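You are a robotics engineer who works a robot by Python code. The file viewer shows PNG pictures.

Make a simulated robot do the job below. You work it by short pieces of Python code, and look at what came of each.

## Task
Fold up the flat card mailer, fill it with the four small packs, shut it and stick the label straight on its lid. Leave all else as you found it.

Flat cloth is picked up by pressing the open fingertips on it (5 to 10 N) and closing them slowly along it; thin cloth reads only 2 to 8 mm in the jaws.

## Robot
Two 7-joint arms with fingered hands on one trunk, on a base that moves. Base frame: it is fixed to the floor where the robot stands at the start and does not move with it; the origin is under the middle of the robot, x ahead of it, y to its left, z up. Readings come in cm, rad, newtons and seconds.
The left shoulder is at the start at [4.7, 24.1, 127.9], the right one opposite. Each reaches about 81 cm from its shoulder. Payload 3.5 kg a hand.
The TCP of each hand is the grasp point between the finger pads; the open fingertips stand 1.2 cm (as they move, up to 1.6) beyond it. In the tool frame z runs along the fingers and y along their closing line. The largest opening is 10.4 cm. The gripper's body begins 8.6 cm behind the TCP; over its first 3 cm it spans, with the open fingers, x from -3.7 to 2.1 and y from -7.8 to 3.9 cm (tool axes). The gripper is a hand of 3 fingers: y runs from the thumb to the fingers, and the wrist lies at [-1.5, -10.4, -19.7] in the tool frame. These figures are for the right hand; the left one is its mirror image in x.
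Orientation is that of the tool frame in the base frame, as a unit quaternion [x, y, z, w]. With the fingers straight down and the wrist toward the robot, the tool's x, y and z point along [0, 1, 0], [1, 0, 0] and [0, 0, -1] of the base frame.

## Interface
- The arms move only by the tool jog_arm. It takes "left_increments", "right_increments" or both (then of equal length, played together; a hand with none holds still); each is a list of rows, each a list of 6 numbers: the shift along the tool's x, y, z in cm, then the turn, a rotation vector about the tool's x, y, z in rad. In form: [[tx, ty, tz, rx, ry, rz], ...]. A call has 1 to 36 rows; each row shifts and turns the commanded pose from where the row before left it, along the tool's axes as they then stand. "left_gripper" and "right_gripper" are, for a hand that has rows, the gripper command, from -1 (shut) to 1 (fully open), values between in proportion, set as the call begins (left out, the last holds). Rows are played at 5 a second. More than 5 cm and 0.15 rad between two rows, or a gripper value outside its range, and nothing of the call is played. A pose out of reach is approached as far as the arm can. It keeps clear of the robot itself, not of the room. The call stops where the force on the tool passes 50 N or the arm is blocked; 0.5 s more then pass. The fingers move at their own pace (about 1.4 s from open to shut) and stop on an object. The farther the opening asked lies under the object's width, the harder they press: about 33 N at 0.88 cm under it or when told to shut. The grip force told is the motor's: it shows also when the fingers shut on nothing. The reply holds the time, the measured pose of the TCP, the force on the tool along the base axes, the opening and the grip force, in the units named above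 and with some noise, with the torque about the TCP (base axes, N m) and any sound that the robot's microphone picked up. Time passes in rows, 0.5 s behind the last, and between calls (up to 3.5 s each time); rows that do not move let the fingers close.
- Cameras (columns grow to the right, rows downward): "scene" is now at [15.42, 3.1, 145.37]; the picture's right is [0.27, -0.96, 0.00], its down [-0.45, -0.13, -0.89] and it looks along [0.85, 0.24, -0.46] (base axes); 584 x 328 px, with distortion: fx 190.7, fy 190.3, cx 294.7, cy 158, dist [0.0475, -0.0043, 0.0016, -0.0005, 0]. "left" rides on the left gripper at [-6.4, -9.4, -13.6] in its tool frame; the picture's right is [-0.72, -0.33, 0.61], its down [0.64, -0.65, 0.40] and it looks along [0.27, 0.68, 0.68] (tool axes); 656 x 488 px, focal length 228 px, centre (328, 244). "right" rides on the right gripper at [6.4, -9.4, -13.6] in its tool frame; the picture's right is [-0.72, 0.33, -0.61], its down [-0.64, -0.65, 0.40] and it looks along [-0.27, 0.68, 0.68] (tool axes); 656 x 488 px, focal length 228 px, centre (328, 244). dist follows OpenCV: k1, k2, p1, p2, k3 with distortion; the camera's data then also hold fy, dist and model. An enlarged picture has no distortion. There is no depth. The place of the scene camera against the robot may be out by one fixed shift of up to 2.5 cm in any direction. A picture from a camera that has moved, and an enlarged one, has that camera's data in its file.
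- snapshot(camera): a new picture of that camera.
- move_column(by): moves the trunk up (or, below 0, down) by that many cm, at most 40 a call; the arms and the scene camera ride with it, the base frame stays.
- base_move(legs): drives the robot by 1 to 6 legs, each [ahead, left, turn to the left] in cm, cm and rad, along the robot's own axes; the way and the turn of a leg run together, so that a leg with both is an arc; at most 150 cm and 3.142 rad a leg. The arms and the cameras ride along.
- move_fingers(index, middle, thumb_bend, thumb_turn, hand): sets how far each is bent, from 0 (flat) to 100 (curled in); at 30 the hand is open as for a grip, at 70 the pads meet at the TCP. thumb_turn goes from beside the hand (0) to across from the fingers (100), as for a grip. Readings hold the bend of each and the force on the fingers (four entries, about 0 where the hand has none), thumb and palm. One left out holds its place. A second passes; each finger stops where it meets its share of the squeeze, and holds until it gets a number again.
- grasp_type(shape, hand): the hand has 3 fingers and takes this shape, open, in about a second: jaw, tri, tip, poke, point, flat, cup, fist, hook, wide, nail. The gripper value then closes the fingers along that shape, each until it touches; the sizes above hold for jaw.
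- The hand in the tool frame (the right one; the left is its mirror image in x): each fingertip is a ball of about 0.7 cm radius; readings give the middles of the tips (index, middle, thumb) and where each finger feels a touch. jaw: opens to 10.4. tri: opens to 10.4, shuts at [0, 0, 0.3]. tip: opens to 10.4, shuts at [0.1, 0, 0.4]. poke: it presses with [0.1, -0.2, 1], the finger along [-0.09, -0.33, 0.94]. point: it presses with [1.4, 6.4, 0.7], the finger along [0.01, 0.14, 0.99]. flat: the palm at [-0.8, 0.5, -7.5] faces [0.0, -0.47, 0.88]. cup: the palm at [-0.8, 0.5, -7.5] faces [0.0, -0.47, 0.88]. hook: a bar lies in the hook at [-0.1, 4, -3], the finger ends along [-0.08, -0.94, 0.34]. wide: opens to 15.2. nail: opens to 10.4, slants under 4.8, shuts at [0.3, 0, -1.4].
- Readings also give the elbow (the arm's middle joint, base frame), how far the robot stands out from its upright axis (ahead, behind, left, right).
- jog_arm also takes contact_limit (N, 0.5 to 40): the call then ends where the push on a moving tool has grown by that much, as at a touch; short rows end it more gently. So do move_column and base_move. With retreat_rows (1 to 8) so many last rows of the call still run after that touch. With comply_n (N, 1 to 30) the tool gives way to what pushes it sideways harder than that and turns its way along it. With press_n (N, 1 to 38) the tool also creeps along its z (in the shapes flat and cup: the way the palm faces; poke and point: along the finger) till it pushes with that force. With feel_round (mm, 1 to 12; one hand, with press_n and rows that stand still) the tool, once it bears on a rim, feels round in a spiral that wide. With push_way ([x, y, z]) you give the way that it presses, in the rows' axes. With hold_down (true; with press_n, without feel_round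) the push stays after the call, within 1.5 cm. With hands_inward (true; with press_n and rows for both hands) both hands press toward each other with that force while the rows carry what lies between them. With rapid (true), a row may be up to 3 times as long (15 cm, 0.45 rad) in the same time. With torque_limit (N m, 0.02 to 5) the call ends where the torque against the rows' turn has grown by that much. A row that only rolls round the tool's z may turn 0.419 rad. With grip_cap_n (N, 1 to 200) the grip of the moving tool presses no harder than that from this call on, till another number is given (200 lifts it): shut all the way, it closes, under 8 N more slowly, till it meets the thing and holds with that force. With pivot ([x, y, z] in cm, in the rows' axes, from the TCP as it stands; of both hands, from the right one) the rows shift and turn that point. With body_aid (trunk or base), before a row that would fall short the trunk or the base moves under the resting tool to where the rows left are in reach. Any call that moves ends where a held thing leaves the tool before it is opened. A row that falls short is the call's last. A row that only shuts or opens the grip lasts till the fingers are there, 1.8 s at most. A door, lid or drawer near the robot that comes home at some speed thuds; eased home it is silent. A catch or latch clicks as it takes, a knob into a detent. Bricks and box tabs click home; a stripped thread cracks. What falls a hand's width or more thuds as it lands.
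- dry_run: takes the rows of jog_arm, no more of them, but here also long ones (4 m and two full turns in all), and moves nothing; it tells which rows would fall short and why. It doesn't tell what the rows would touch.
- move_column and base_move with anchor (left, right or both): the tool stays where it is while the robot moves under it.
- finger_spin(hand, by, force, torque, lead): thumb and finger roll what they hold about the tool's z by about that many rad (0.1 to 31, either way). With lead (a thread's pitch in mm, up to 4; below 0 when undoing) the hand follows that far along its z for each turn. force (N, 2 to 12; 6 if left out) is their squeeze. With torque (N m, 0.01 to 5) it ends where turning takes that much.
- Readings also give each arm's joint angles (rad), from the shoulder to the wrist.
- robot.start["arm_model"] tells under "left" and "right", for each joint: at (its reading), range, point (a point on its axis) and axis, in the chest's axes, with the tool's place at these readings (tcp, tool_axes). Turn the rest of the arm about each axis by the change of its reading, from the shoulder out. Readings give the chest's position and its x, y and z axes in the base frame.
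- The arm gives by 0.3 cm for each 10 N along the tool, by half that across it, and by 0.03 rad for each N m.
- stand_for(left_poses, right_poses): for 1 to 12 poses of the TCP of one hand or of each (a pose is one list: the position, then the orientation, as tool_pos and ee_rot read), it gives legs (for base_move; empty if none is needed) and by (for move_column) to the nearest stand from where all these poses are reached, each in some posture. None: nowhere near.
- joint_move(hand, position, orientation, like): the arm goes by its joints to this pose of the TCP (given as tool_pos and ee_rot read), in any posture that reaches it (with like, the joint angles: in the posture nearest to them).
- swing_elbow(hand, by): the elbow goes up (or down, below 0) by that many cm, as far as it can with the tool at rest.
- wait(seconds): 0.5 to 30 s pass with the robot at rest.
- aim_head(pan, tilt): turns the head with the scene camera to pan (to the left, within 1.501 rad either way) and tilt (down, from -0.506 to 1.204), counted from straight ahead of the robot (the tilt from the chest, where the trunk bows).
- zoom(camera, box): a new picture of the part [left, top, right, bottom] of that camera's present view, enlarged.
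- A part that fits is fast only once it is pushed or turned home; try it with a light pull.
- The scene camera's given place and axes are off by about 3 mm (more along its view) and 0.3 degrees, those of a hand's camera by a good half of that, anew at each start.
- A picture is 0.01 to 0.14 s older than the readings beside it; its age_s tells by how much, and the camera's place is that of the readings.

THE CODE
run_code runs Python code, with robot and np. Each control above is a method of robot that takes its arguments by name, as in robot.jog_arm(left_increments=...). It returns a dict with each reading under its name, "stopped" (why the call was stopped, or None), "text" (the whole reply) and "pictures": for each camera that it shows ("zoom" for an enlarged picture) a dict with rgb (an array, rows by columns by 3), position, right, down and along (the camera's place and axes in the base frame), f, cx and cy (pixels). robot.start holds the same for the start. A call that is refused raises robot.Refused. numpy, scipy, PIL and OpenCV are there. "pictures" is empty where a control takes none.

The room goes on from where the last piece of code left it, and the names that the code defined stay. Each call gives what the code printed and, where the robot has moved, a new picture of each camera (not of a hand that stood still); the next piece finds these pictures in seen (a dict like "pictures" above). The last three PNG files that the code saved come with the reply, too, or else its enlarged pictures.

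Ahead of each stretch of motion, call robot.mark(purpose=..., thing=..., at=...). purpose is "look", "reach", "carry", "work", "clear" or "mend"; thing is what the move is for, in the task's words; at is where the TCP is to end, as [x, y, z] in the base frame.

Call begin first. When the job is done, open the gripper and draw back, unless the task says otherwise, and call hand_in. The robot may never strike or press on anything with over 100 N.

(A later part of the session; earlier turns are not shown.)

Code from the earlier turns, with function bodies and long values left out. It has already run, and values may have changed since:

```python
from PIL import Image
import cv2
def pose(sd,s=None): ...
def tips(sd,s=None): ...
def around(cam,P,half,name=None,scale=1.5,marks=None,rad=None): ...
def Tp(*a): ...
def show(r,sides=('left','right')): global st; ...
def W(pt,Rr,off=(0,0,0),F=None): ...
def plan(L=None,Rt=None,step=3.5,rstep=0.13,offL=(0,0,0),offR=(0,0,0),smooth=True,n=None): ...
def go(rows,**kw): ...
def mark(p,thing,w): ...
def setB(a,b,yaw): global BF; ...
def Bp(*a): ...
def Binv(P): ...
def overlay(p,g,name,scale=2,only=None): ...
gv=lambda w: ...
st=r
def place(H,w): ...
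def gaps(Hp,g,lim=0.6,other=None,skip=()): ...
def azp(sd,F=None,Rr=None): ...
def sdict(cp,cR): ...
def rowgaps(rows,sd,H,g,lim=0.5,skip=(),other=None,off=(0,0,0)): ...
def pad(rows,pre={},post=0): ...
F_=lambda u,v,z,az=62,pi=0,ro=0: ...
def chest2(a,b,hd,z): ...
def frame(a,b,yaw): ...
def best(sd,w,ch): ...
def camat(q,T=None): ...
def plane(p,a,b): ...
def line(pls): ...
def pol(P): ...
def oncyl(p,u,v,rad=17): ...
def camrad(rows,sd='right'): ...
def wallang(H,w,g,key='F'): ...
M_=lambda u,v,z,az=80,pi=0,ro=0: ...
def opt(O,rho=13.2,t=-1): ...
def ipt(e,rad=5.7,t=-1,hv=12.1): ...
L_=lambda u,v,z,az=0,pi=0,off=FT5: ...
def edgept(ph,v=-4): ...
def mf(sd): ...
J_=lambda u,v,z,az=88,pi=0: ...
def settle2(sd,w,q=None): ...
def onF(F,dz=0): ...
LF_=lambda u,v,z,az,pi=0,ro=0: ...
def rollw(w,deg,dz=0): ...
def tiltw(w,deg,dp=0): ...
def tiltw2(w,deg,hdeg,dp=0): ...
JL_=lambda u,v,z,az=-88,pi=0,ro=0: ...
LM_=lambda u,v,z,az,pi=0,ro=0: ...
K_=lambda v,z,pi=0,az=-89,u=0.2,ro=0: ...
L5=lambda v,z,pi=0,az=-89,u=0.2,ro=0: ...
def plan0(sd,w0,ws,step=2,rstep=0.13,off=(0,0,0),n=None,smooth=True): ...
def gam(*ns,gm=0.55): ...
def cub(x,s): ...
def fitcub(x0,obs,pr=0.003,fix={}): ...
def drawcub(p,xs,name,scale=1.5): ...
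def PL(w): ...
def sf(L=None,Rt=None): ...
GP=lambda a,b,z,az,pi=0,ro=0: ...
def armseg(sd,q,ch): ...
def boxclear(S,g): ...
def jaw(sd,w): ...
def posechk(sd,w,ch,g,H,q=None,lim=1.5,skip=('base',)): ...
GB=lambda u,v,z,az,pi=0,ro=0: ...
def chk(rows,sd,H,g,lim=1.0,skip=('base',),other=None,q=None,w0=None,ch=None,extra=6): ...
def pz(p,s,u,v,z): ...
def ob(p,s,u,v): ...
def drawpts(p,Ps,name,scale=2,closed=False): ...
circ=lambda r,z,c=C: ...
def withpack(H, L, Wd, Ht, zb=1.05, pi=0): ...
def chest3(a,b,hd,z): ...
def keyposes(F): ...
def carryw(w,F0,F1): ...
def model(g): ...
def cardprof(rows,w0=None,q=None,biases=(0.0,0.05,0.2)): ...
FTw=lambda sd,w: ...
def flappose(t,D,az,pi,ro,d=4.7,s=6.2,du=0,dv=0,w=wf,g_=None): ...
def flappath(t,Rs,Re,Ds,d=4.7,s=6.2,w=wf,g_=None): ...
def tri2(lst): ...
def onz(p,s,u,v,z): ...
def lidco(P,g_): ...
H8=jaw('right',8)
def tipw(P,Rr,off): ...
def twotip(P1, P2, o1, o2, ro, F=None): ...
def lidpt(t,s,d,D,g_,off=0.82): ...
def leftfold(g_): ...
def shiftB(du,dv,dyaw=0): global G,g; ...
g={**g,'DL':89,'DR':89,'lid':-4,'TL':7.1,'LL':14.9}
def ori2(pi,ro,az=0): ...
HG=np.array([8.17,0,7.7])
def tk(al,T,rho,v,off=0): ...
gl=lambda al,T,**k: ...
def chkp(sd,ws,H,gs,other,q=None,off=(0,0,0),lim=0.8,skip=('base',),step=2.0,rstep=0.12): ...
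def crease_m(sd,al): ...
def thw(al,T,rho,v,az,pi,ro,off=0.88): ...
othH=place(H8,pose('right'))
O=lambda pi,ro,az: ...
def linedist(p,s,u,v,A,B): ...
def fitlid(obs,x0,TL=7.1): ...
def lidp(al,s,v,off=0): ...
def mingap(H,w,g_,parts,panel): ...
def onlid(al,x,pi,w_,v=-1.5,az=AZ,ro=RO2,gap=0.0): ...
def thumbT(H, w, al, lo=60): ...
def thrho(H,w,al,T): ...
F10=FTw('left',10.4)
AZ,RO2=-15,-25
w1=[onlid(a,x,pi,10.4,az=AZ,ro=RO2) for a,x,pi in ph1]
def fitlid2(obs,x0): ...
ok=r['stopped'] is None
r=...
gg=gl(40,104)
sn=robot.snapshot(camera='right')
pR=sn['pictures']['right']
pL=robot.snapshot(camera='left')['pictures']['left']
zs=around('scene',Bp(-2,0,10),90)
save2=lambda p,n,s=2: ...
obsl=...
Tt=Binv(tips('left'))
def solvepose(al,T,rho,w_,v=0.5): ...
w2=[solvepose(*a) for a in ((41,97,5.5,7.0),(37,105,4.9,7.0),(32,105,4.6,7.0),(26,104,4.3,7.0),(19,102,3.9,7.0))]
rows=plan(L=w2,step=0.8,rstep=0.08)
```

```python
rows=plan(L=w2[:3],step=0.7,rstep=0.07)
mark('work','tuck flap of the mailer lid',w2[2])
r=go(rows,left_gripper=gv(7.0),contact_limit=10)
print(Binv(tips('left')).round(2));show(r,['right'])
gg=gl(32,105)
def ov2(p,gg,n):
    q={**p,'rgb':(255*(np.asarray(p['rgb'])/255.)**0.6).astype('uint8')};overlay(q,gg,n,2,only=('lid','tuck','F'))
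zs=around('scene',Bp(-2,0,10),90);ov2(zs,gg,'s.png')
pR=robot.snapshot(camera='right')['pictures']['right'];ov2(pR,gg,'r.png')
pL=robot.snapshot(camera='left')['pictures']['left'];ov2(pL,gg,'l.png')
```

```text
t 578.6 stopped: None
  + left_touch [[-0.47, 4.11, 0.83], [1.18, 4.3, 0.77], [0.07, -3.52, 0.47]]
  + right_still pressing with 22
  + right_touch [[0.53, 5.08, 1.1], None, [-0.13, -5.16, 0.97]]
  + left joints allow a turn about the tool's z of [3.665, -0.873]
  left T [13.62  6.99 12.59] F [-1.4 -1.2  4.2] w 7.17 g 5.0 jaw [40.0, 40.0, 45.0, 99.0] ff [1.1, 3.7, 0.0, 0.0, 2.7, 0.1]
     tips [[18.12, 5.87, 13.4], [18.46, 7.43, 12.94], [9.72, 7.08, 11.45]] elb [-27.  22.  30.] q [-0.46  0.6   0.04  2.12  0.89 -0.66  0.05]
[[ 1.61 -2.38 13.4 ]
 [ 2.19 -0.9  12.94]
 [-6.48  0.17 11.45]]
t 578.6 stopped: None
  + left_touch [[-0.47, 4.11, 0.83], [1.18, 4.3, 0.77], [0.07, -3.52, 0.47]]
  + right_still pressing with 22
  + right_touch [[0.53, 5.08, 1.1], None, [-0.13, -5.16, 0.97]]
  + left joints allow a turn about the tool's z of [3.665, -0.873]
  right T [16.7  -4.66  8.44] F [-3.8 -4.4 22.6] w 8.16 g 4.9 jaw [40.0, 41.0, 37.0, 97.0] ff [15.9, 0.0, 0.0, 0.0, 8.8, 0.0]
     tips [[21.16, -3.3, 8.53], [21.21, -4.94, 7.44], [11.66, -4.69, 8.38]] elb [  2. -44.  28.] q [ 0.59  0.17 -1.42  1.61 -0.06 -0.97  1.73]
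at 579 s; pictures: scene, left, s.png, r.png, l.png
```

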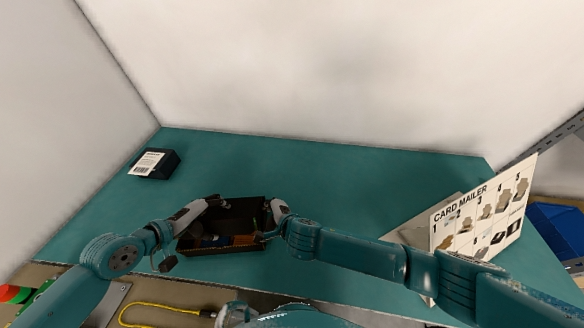

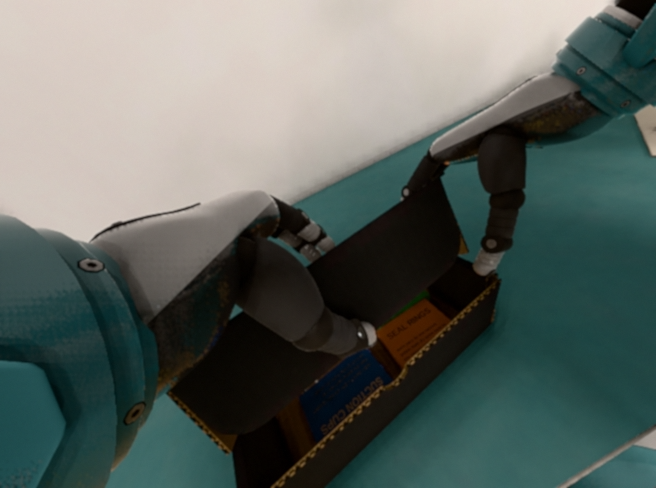

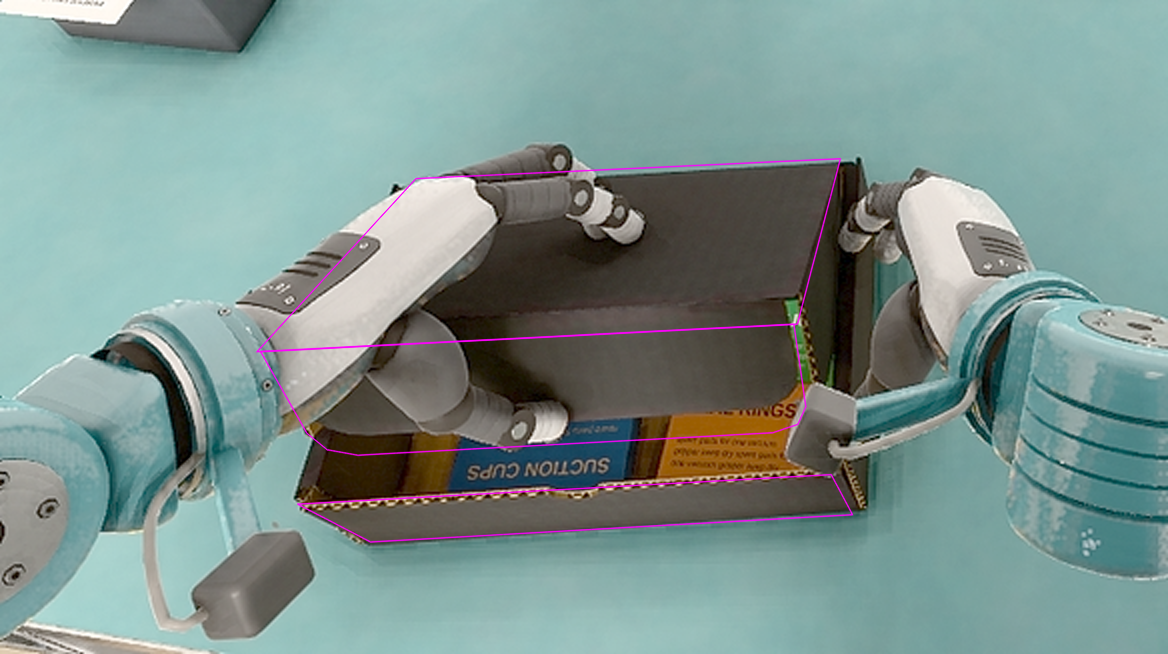

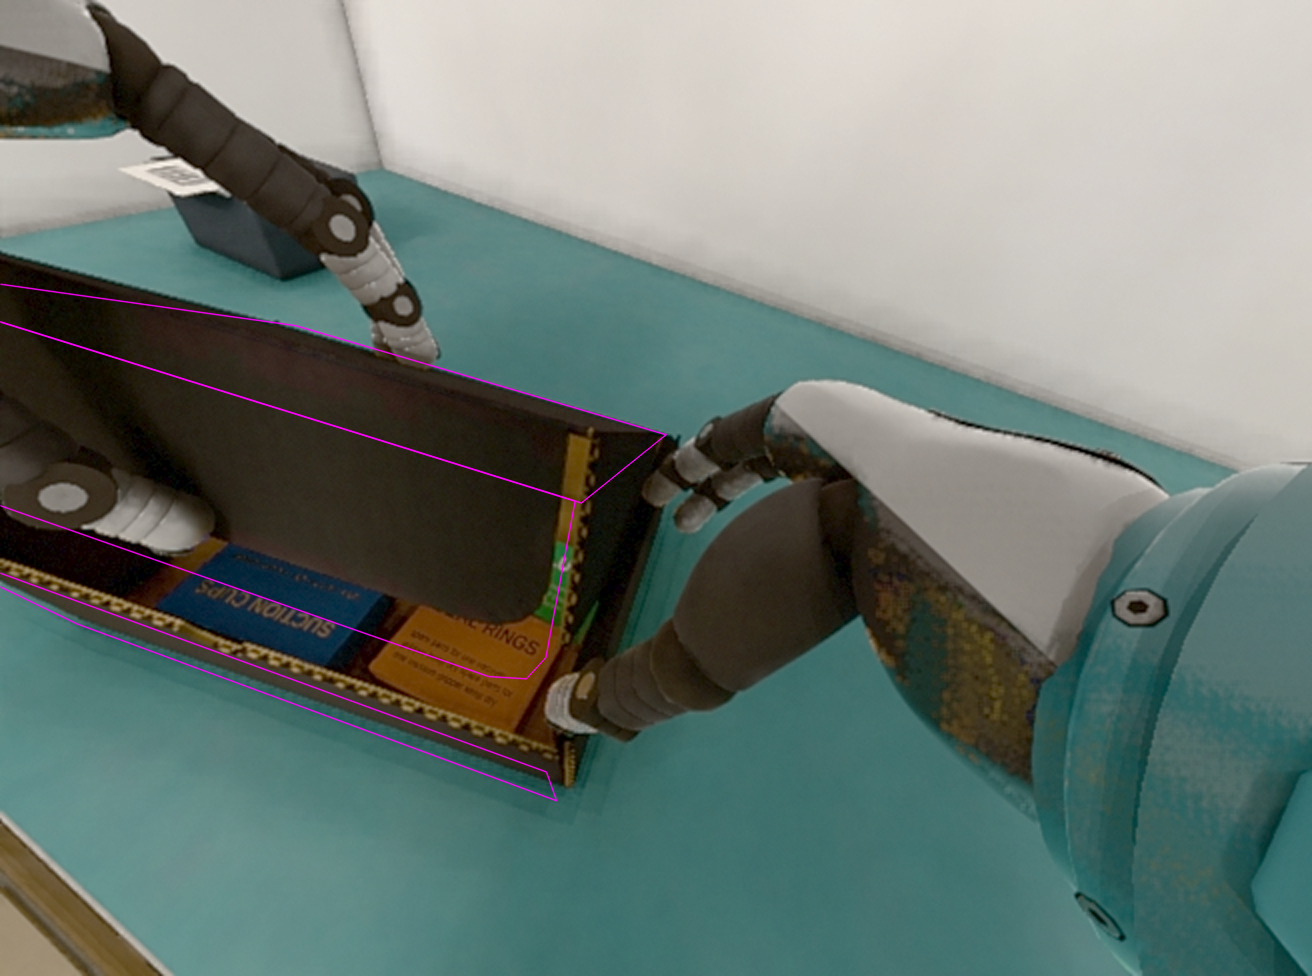

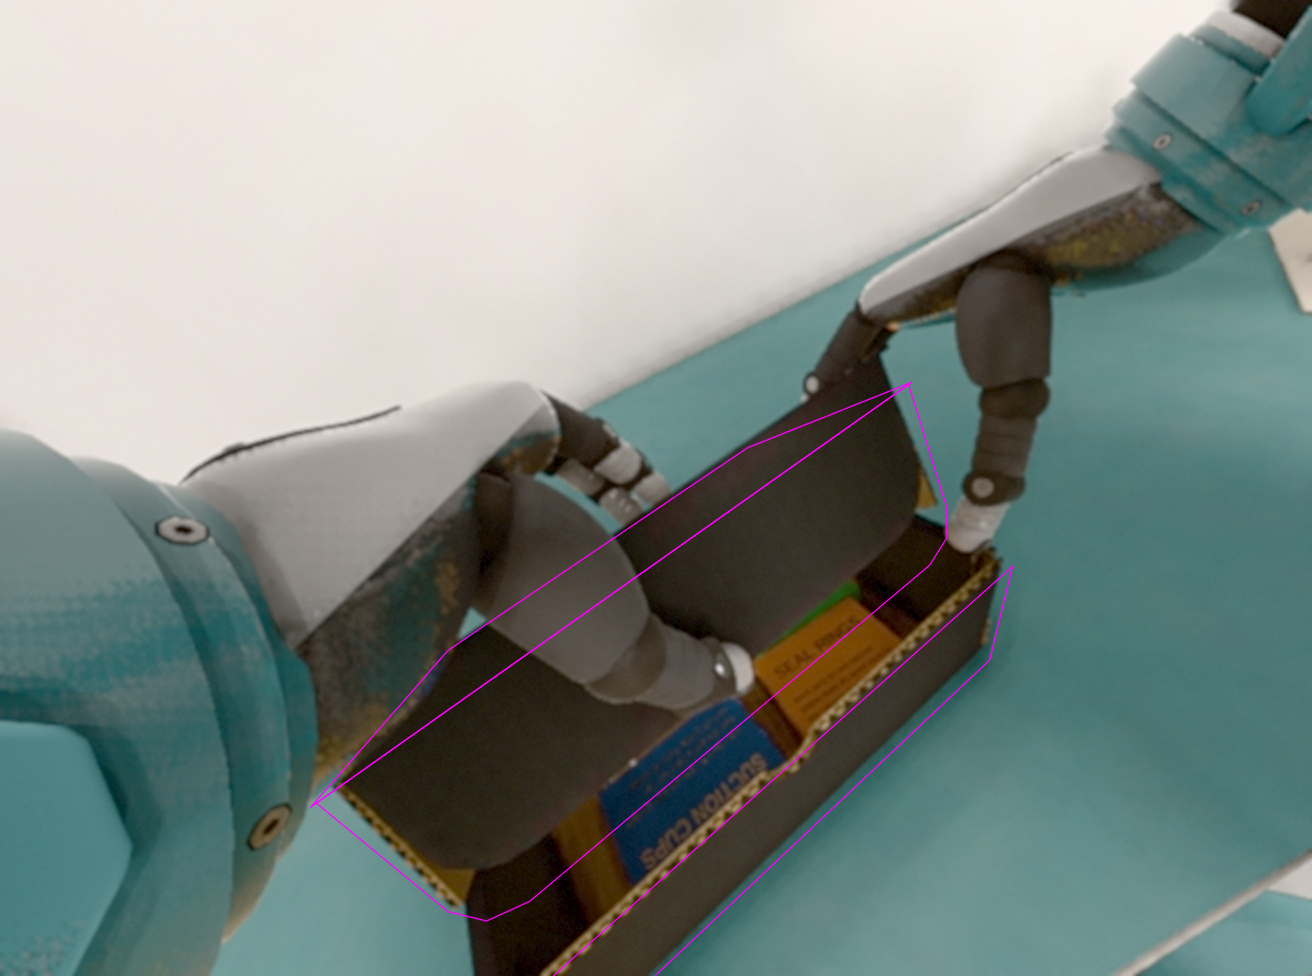

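```python
obsl=[(zs,2,'crease_out',700,301),(zs,2,'crease_out',500,311),(zs,2,'tip',650,416),(zs,2,'tip',400,432),(pR,2,'crease_out',560,430),(pR,2,'crease_out',300,352),(pR,2,'tip',300,564),(pR,2,'tip',450,613),(pL,2,'crease_out',750,437),(pL,2,'tip',840,588),(pL,2,'tip',600,793)]
fitlid2(obsl,[37,105]);x=fitlid(obsl,[37,105])
p,Rr=pose('left')
for t in st['left_touch']:
    P=Binv(p+Rr.apply(t));d=P-HG;print(P.round(2),'r %.1f ang %.1f'%(np.hypot(d[0],d[2]),np.degrees(np.arctan2(d[2],-d[0]))))
print('front wall top',onz(zs,2,700,484,7.7).round(2),onz(pR,2,400,703,7.7).round(2),onz(pL,2,900,660,7.7).round(2))
```

```text
[ 37.8 111.7  15.4   7.1] [-0.01 -0.01  0.13  0.24  0.04  0.04 -0.18 -0.23 -0.07 -0.11  0.15] crease [-3.97  0.   17.12] tip [-5.94  0.   10.29]
alpha,T [ 37.6 109.5] [ 0.1   0.09  0.14  0.25  0.   -0.   -0.17 -0.22 -0.15 -0.14  0.12]
[ 1.19 -2.26 12.92] r 8.7 ang 36.8
[ 1.86 -0.83 12.39] r 7.9 ang 36.6
[-5.92  0.13 11.37] r 14.6 ang 14.6
front wall top [-8.29 -5.99  7.7 ] [-7.79 -6.86  7.7 ] [-8.02 -5.61  7.7 ]
at 579 s; pictures: none, as the robot has not moved
```

```python
LL=15.35;g={**g,'LL':15.35};G=g
def tipsT(sd): p,Rr=pose(sd);return Rr.inv().apply(tips(sd)-p)
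TT=tipsT('left');print(TT.round(2))
def pose2(al,thumb,gap=0.78,az=None,ro=None):
    n=np.array([np.sin(np.radians(al)),0,np.cos(np.radians(al))]);mk=lambda pi:W(thumb,O(pi,RO2 if ro is None else ro,AZ if az is None else az),TT[2],BF)
    lo,hi=-30,45
    for _ in range(16):
        mid=(lo+hi)/2;w=mk(mid);S=Binv(w[0]+w[1].apply(TT[:2]))
        if ((S-HG)@n).min()>gap: hi=mid
        else: lo=mid
    print(al,'pitch %.1f'%mid,'TCP',Binv(w[0]).round(1),'fingers',S.round(1).tolist(),gaps(place(jaw('left',7.2),w),gl(al,100),0.6,othH,('base','lid','tuck')))
    return w
w3=[pose2(32,[-6.95,0.2,10.6]),pose2(27,[-7.3,0.2,9.9]),pose2(21,[-7.7,0.2,9.45]),pose2(15,[-8.2,0.2,9.3])]
rows=plan(L=w3,step=0.6,rstep=0.06);d=robot.dry_run(**rows)['text'];print(d,len(rows['left_increments']))
if d.startswith('every'):
    mark('work','lid of the mailer',w3[-1])
    r=go(rows,contact_limit=14)
    print(Binv(tips('left')).round(2));show(r,['right'])
    gg=gl(15,95)
    zs=around('scene',Bp(-2,0,8),90);ov2(zs,gg,'s.png')
    pR=robot.snapshot(camera='right')['pictures']['right'];ov2(pR,gg,'r.png')
    pL=robot.snapshot(camera='left')['pictures']['left'];ov2(pL,gg,'l.png')
```

```text
[[-0.64  4.64  0.49]
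 [ 1.01  4.75  0.34]
 [-0.09 -4.05  0.33]]
32 pitch 10.7 TCP [-3.2 -0.5 12. ] fingers [[1.0, -2.4, 13.2], [1.6, -0.9, 12.7]] []
27 pitch 11.3 TCP [-3.6 -0.5 11.4] fingers [[0.6, -2.4, 12.5], [1.2, -0.9, 12.1]] []
21 pitch 9.0 TCP [-3.9 -0.5 10.8] fingers [[0.3, -2.4, 11.8], [0.9, -0.9, 11.3]] []
15 pitch 4.9 TCP [-4.3 -0.5 10.3] fingers [[-0.1, -2.4, 11.0], [0.5, -0.9, 10.6]] []
every row is in reach
left fingertips at the last pose, as now bent (base frame): [[84.7, 38.3, 91.0], [85.5, 39.7, 90.4], [77.3, 42.2, 89.3]] 5
t 580.4 stopped: None
  + left_touch [None, [1.42, 4.89, 1.14], [0.23, -3.23, 0.4]]
  + right_still pressing with 22
  + right_touch [[0.54, 4.96, 1.01], None, [-0.11, -5.06, 0.73]]
  + left joints allow a turn about the tool's z of [3.665, -0.873]
  left T [12.13  6.74 10.56] F [ 0.4 -0.9  5.7] w 7.16 g 7.5 jaw [42.0, 38.0, 45.0, 99.0] ff [0.0, 6.6, 0.0, 0.0, 2.3, 0.0]
     tips [[16.38, 5.66, 11.17], [17.19, 7.25, 10.89], [8.39, 6.92, 9.56]] elb [-28.  21.  31.] q [-0.5   0.59  0.02  2.08  0.9  -0.6   0.01]
[[-0.14 -2.31 11.17]
 [ 0.92 -0.87 10.89]
 [-7.83  0.22  9.56]]
t 580.4 stopped: None
  + left_touch [None, [1.42, 4.89, 1.14], [0.23, -3.23, 0.4]]
  + right_still pressing with 22
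  + right_touch [[0.54, 4.96, 1.01], None, [-0.11, -5.06, 0.73]]
  + left joints allow a turn about the tool's z of [3.665, -0.873]
  right T [16.79 -4.69  8.36] F [-2.8 -3.  21. ] w 7.83 g 0.7 jaw [40.0, 40.0, 39.0, 97.0] ff [15.2, 0.0, 0.0, 0.0, 6.4, 0.0]
     tips [[21.25, -3.35, 8.45], [21.43, -5.02, 7.35], [11.63, -4.73, 8.24]] elb [  2. -44.  28.] q [ 0.59  0.17 -1.42  1.61 -0.06 -0.97  1.73]
at 580 s; pictures: scene, left, s.png, r.png, l.png
```

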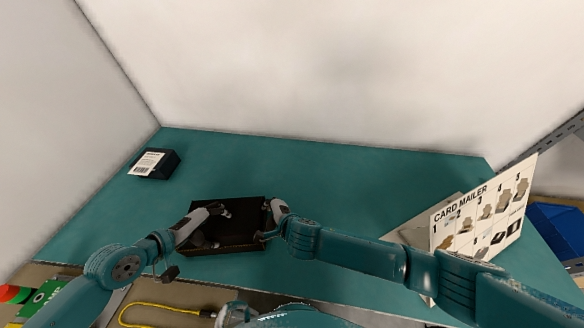

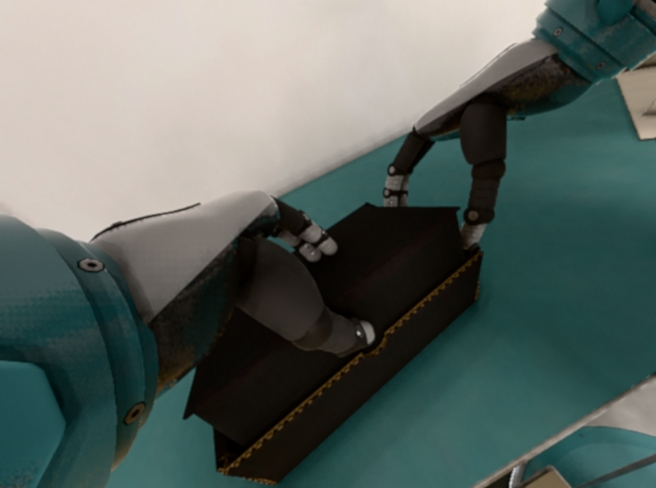

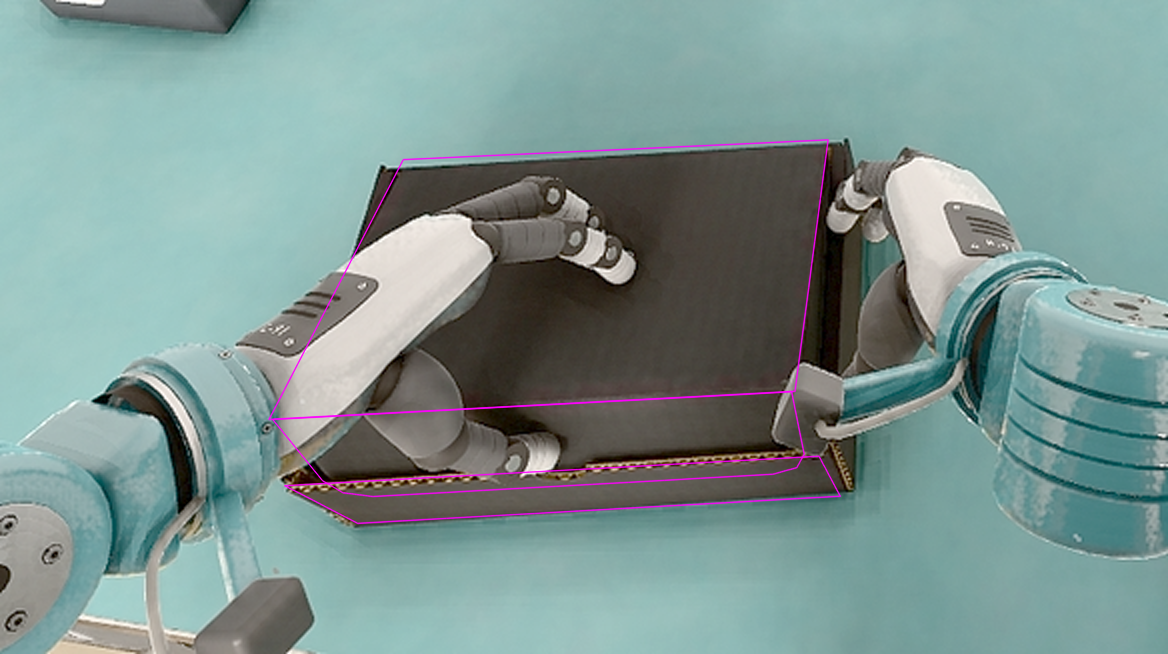

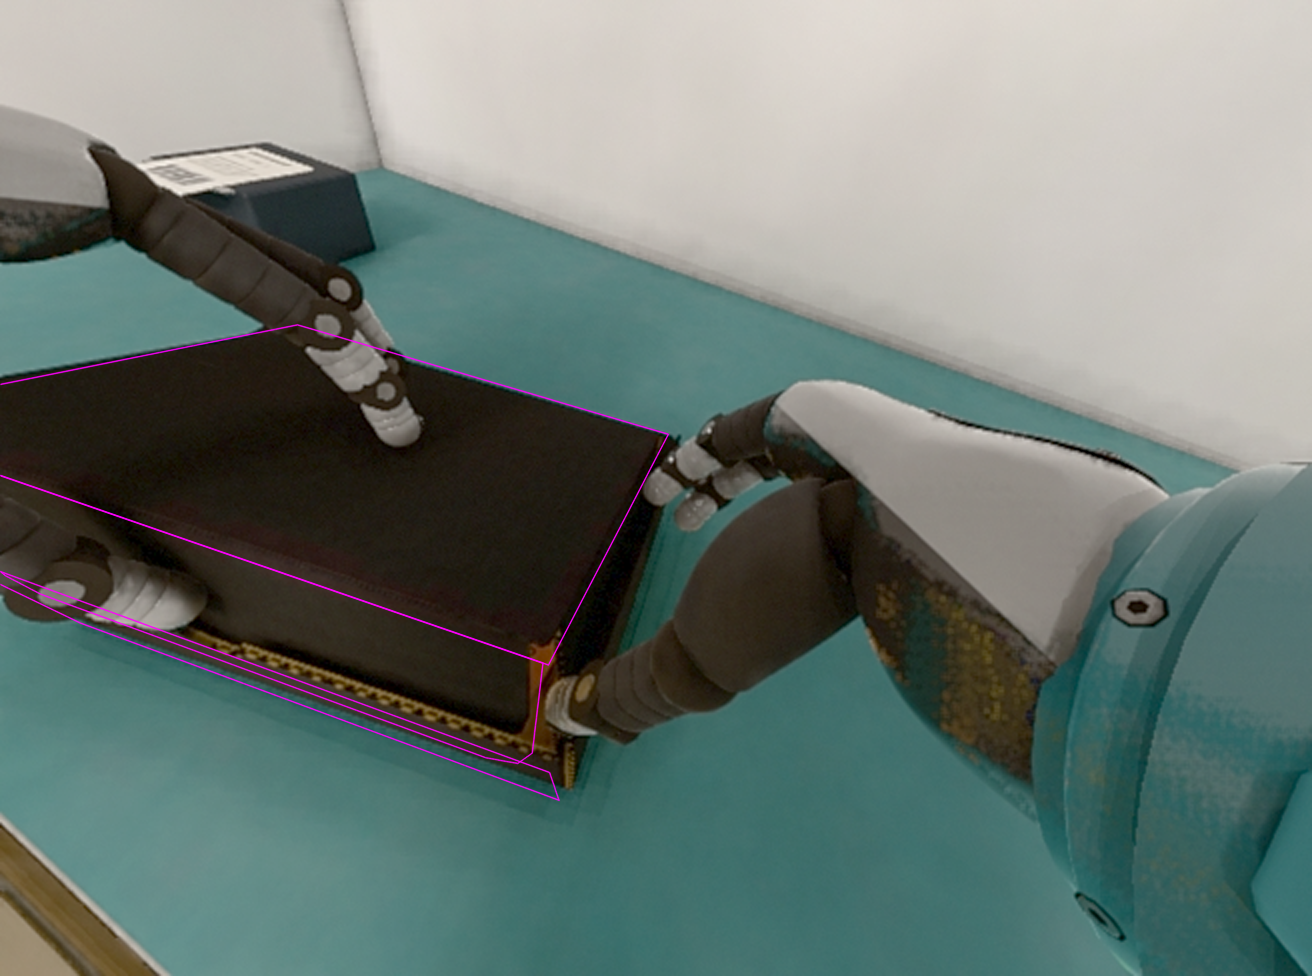

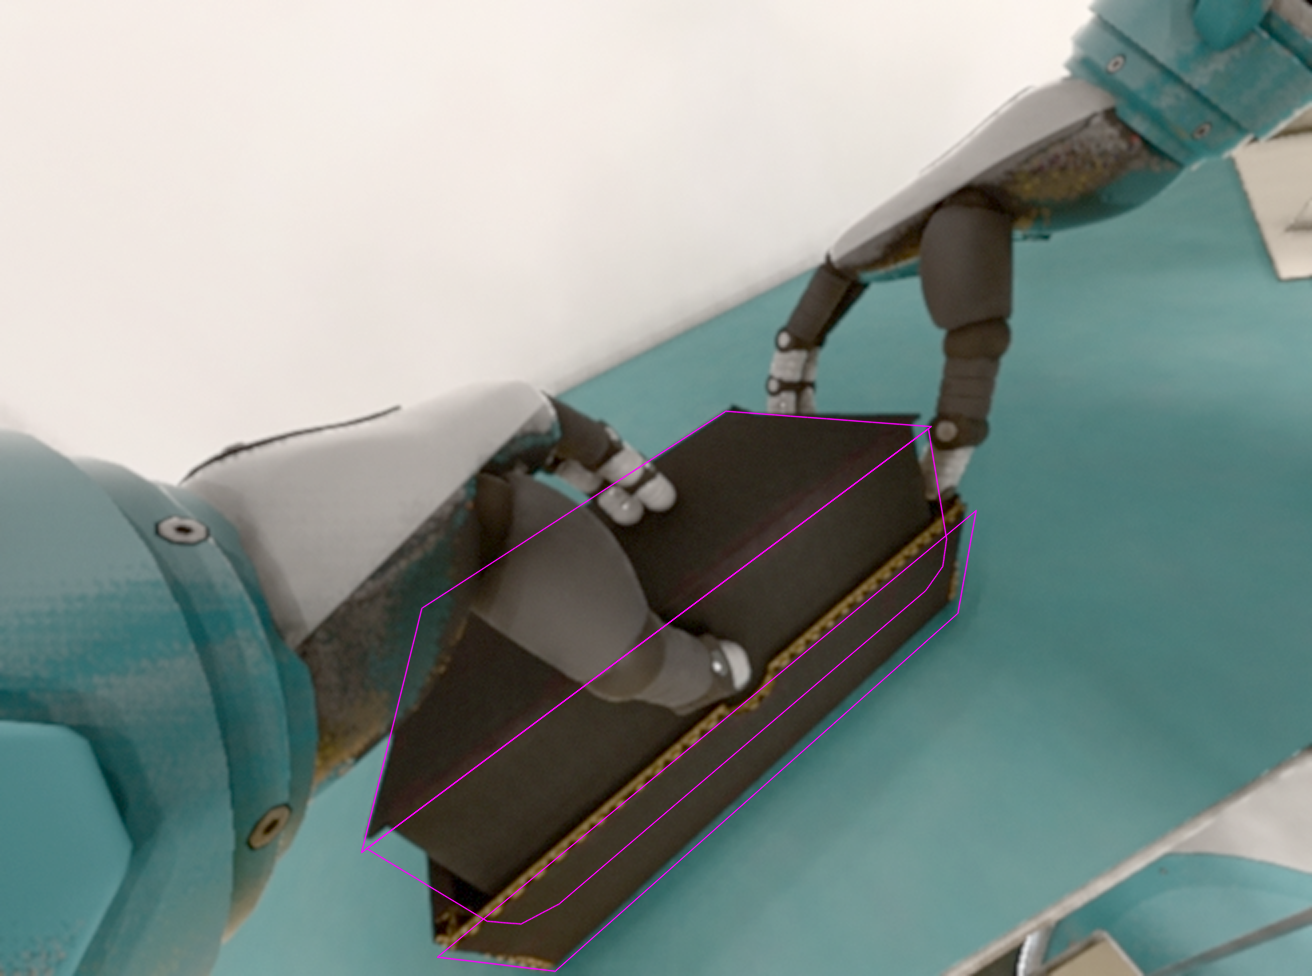

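```python
TT=tipsT('left')
w4=[pose2(10,[-8.3,0.2,9.3]),pose2(2,[-8.5,0.2,9.4])]
p,Rr=pose('right')
wr=[(p+BF[1].apply([0,-0.9,1.6]),Rr),(p+BF[1].apply([-0.5,-3.0,3.2]),Rr),(p+BF[1].apply([-1.5,-5.5,4.2]),Rr)]
rr=plan(Rt=wr,n=6)['right_increments']
rl=[[0]*6]*2+plan(L=w4,n=4)['left_increments']
rows={'left_increments':rl,'right_increments':rr}
chk(rows,'right',H8,gl(10,90),-5)
d=robot.dry_run(**rows)['text'];print(d)
if d.startswith('every'):
    mark('work','lid of the mailer',w4[-1])
    r=go(rows)
    print(Binv(tips('left')).round(2))
    gg=gl(2,88)
    zs=around('scene',Bp(-2,0,8),90);ov2(zs,gg,'s.png')
    pR=robot.snapshot(camera='right')['pictures']['right'];ov2(pR,gg,'r.png')
    pL=robot.snapshot(camera='left')['pictures']['left'];ov2(pL,gg,'l.png')
```

```text
10 pitch 0.3 TCP [-4.6 -0.6 10. ] fingers [[-0.5, -2.3, 10.2], [0.5, -0.9, 9.8]] []
2 pitch -7.4 TCP [-4.7 -0.6  9.6] fingers [[-0.6, -2.3, 9.3], [0.3, -0.9, 8.8]] []
right rows 6 card 11.8 armbox 16.1 margin 0.39 err -0.0 end [-0.02 -0.01 -0.67  1.91 -0.06 -1.05  0.8 ] [-14. -41.  23.]
every row is in reach
left fingertips at the last pose, as now bent (base frame): [[83.9, 38.4, 89.0], [85.1, 39.6, 88.4], [76.8, 42.3, 89.2]]
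right fingertips at the last pose, as now bent (base frame): [[83.7, 22.8, 91.5], [83.3, 21.2, 90.5], [74.1, 24.7, 91.6]]
t 581.5 stopped: stopped in row 3 (right hand): the held thing left the tool; the commanded pose is now the measured one
  + left_touch [None, [1.51, 4.53, 1.13], [0.22, -3.27, 0.49]]
  + left joints allow a turn about the tool's z of [0.349, -0.873]
  + right joints allow a turn about the tool's z of [0.873, -6.109]
  + stopped in row 3 (right hand) the held thing left the tool; the commanded pose is now the measured one
  left T [12.13  6.72 10.58] F [-0.5 -0.1  1.5] w 7.08 g 4.0 jaw [42.0, 41.0, 45.0, 99.0] ff [0.0, 3.0, 0.1, 0.0, 2.1, 0.1]
     tips [[16.27, 5.64, 11.23], [16.82, 7.18, 10.7], [8.35, 6.8, 9.59]] elb [-28.  21.  30.] q [-0.5   0.59  0.02  2.09  0.89 -0.59  0.01]
  right T [16.79 -5.78  8.78] F [ 0.  -0.9  0.1] w 7.88 g 0.0 jaw [40.0, 39.0, 40.0, 99.0] ff [0.0, 0.0, 0.1, 0.1, 0.1, 0.0]
     tips [[21.44, -4.59, 8.55], [21.53, -6.08, 7.76], [12.06, -6.05, 8.68]] elb [  3. -45.  28.] q [ 0.59  0.2  -1.41  1.66 -0.02 -1.    1.7 ]
[[-0.26 -2.31 11.23]
 [ 0.54 -0.88 10.7 ]
 [-7.89  0.12  9.59]]
at 581 s; pictures: scene, right, s.png, r.png, l.png
```

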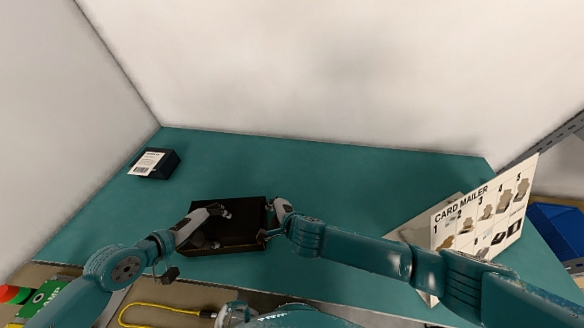

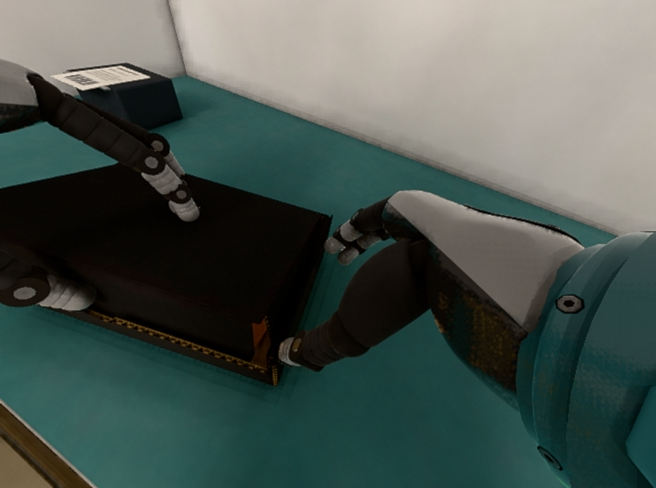

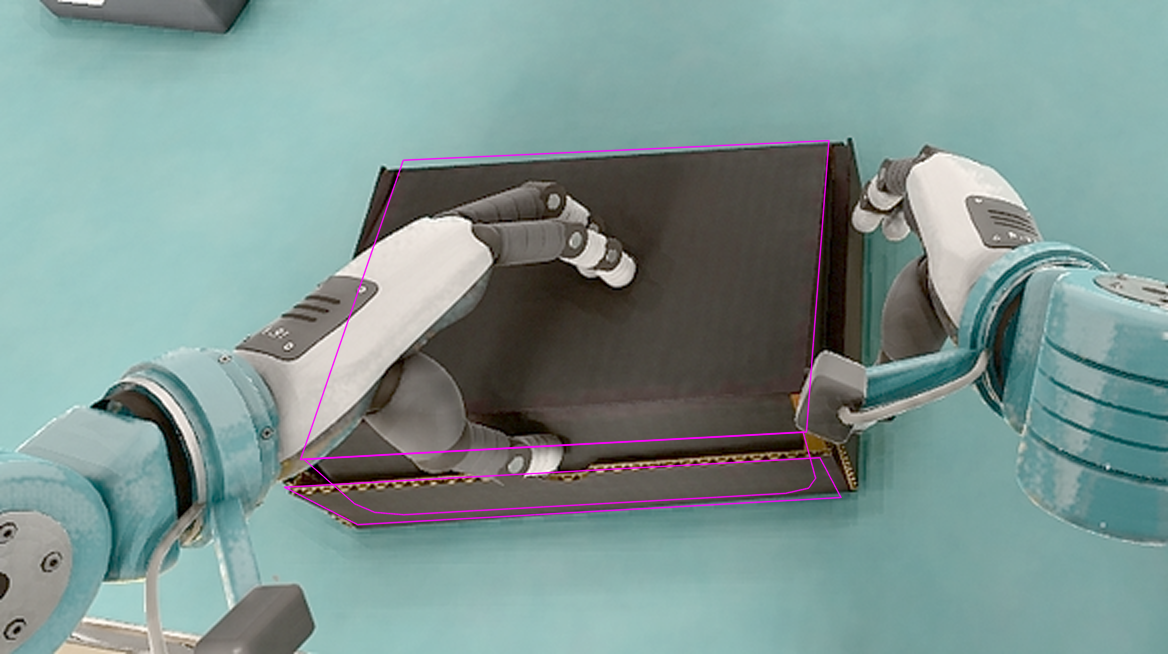

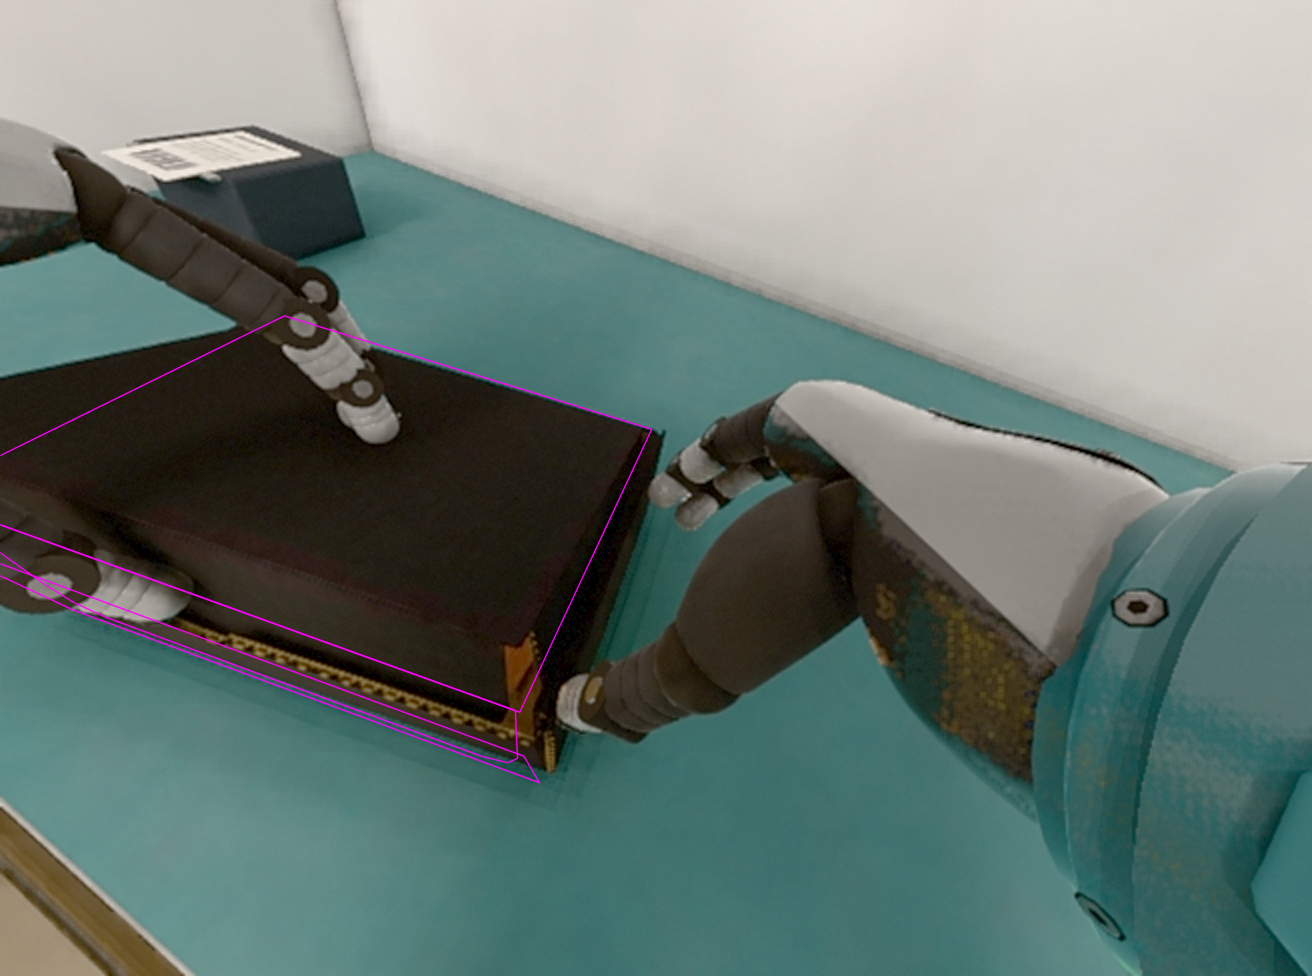

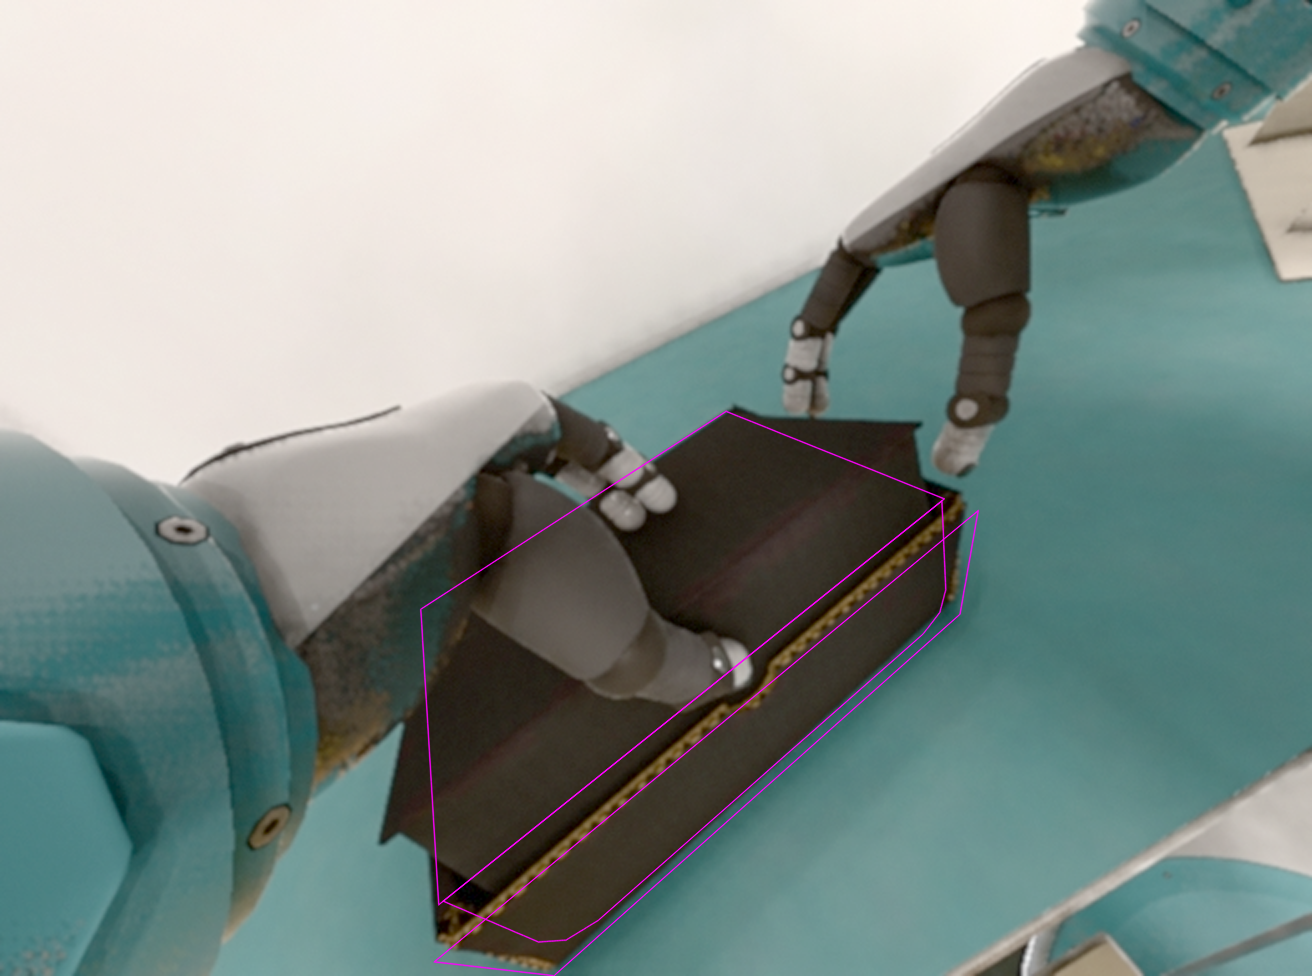

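```python
TT=tipsT('left')
w4=[pose2(9,[-8.35,0.15,9.35]),pose2(0.5,[-8.5,0.15,9.4])]
p,Rr=pose('right')
wr=[(p+BF[1].apply([-0.3,-1.8,2.2]),Rr),(p+BF[1].apply([-1.5,-4.5,3.8]),Rr)]
rows=plan(L=w4,Rt=wr,n=6)
r=go(rows)
print(Binv(tips('left')).round(2))
gg=gl(0.5,88)
zs=around('scene',Bp(-2,0,8),90);ov2(zs,gg,'s.png')
pR=robot.snapshot(camera='right')['pictures']['right'];ov2(pR,gg,'r.png')
pL=robot.snapshot(camera='left')['pictures']['left'];ov2(pL,gg,'l.png')
```

```text
9 pitch 1.0 TCP [-4.6 -0.6 10. ] fingers [[-0.6, -2.3, 10.3], [0.1, -0.9, 9.8]] []
0.5 pitch -7.5 TCP [-4.7 -0.6  9.5] fingers [[-0.7, -2.3, 9.2], [-0.0, -0.9, 8.6]] []
t 583.0 stopped: stopped in row 6 (left hand): the held thing left the tool; the commanded pose is now the measured one
  + left joints allow a turn about the tool's z of [3.491, -1.396]
  + right joints allow a turn about the tool's z of [1.222, -6.109]
  + stopped in row 6 (left hand) the held thing left the tool; the commanded pose is now the measured one
  left T [11.68  6.8   9.52] F [ 0.5 -0.6  0.2] w 6.91 g 0.0 jaw [43.0, 44.0, 43.0, 99.0] ff [0.1, 0.1, 0.1, 0.0, 0.0, 0.0]
     tips [[15.98, 5.73, 9.6], [15.75, 7.36, 8.85], [7.44, 7.0, 9.06]] elb [-26.  22.  31.] q [-0.42  0.61 -0.    2.06  0.9  -0.78  0.13]
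  right T [16.44 -8.94 11.92] F [-0.3  0.8  0.3] w 7.88 g 0.0 jaw [40.0, 39.0, 40.0, 99.0] ff [0.0, 0.0, 0.0, 0.0, 0.0, 0.0]
     tips [[21.01, -7.84, 11.89], [21.18, -9.24, 10.91], [11.71, -9.21, 11.82]] elb [  3. -49.  29.] q [ 0.61  0.32 -1.39  1.86  0.04 -1.09  1.68]
[[-0.53 -2.18  9.6 ]
 [-0.49 -0.53  8.85]
 [-8.75  0.45  9.06]]
at 583 s; pictures: scene, right, left, s.png, r.png, l.png
```

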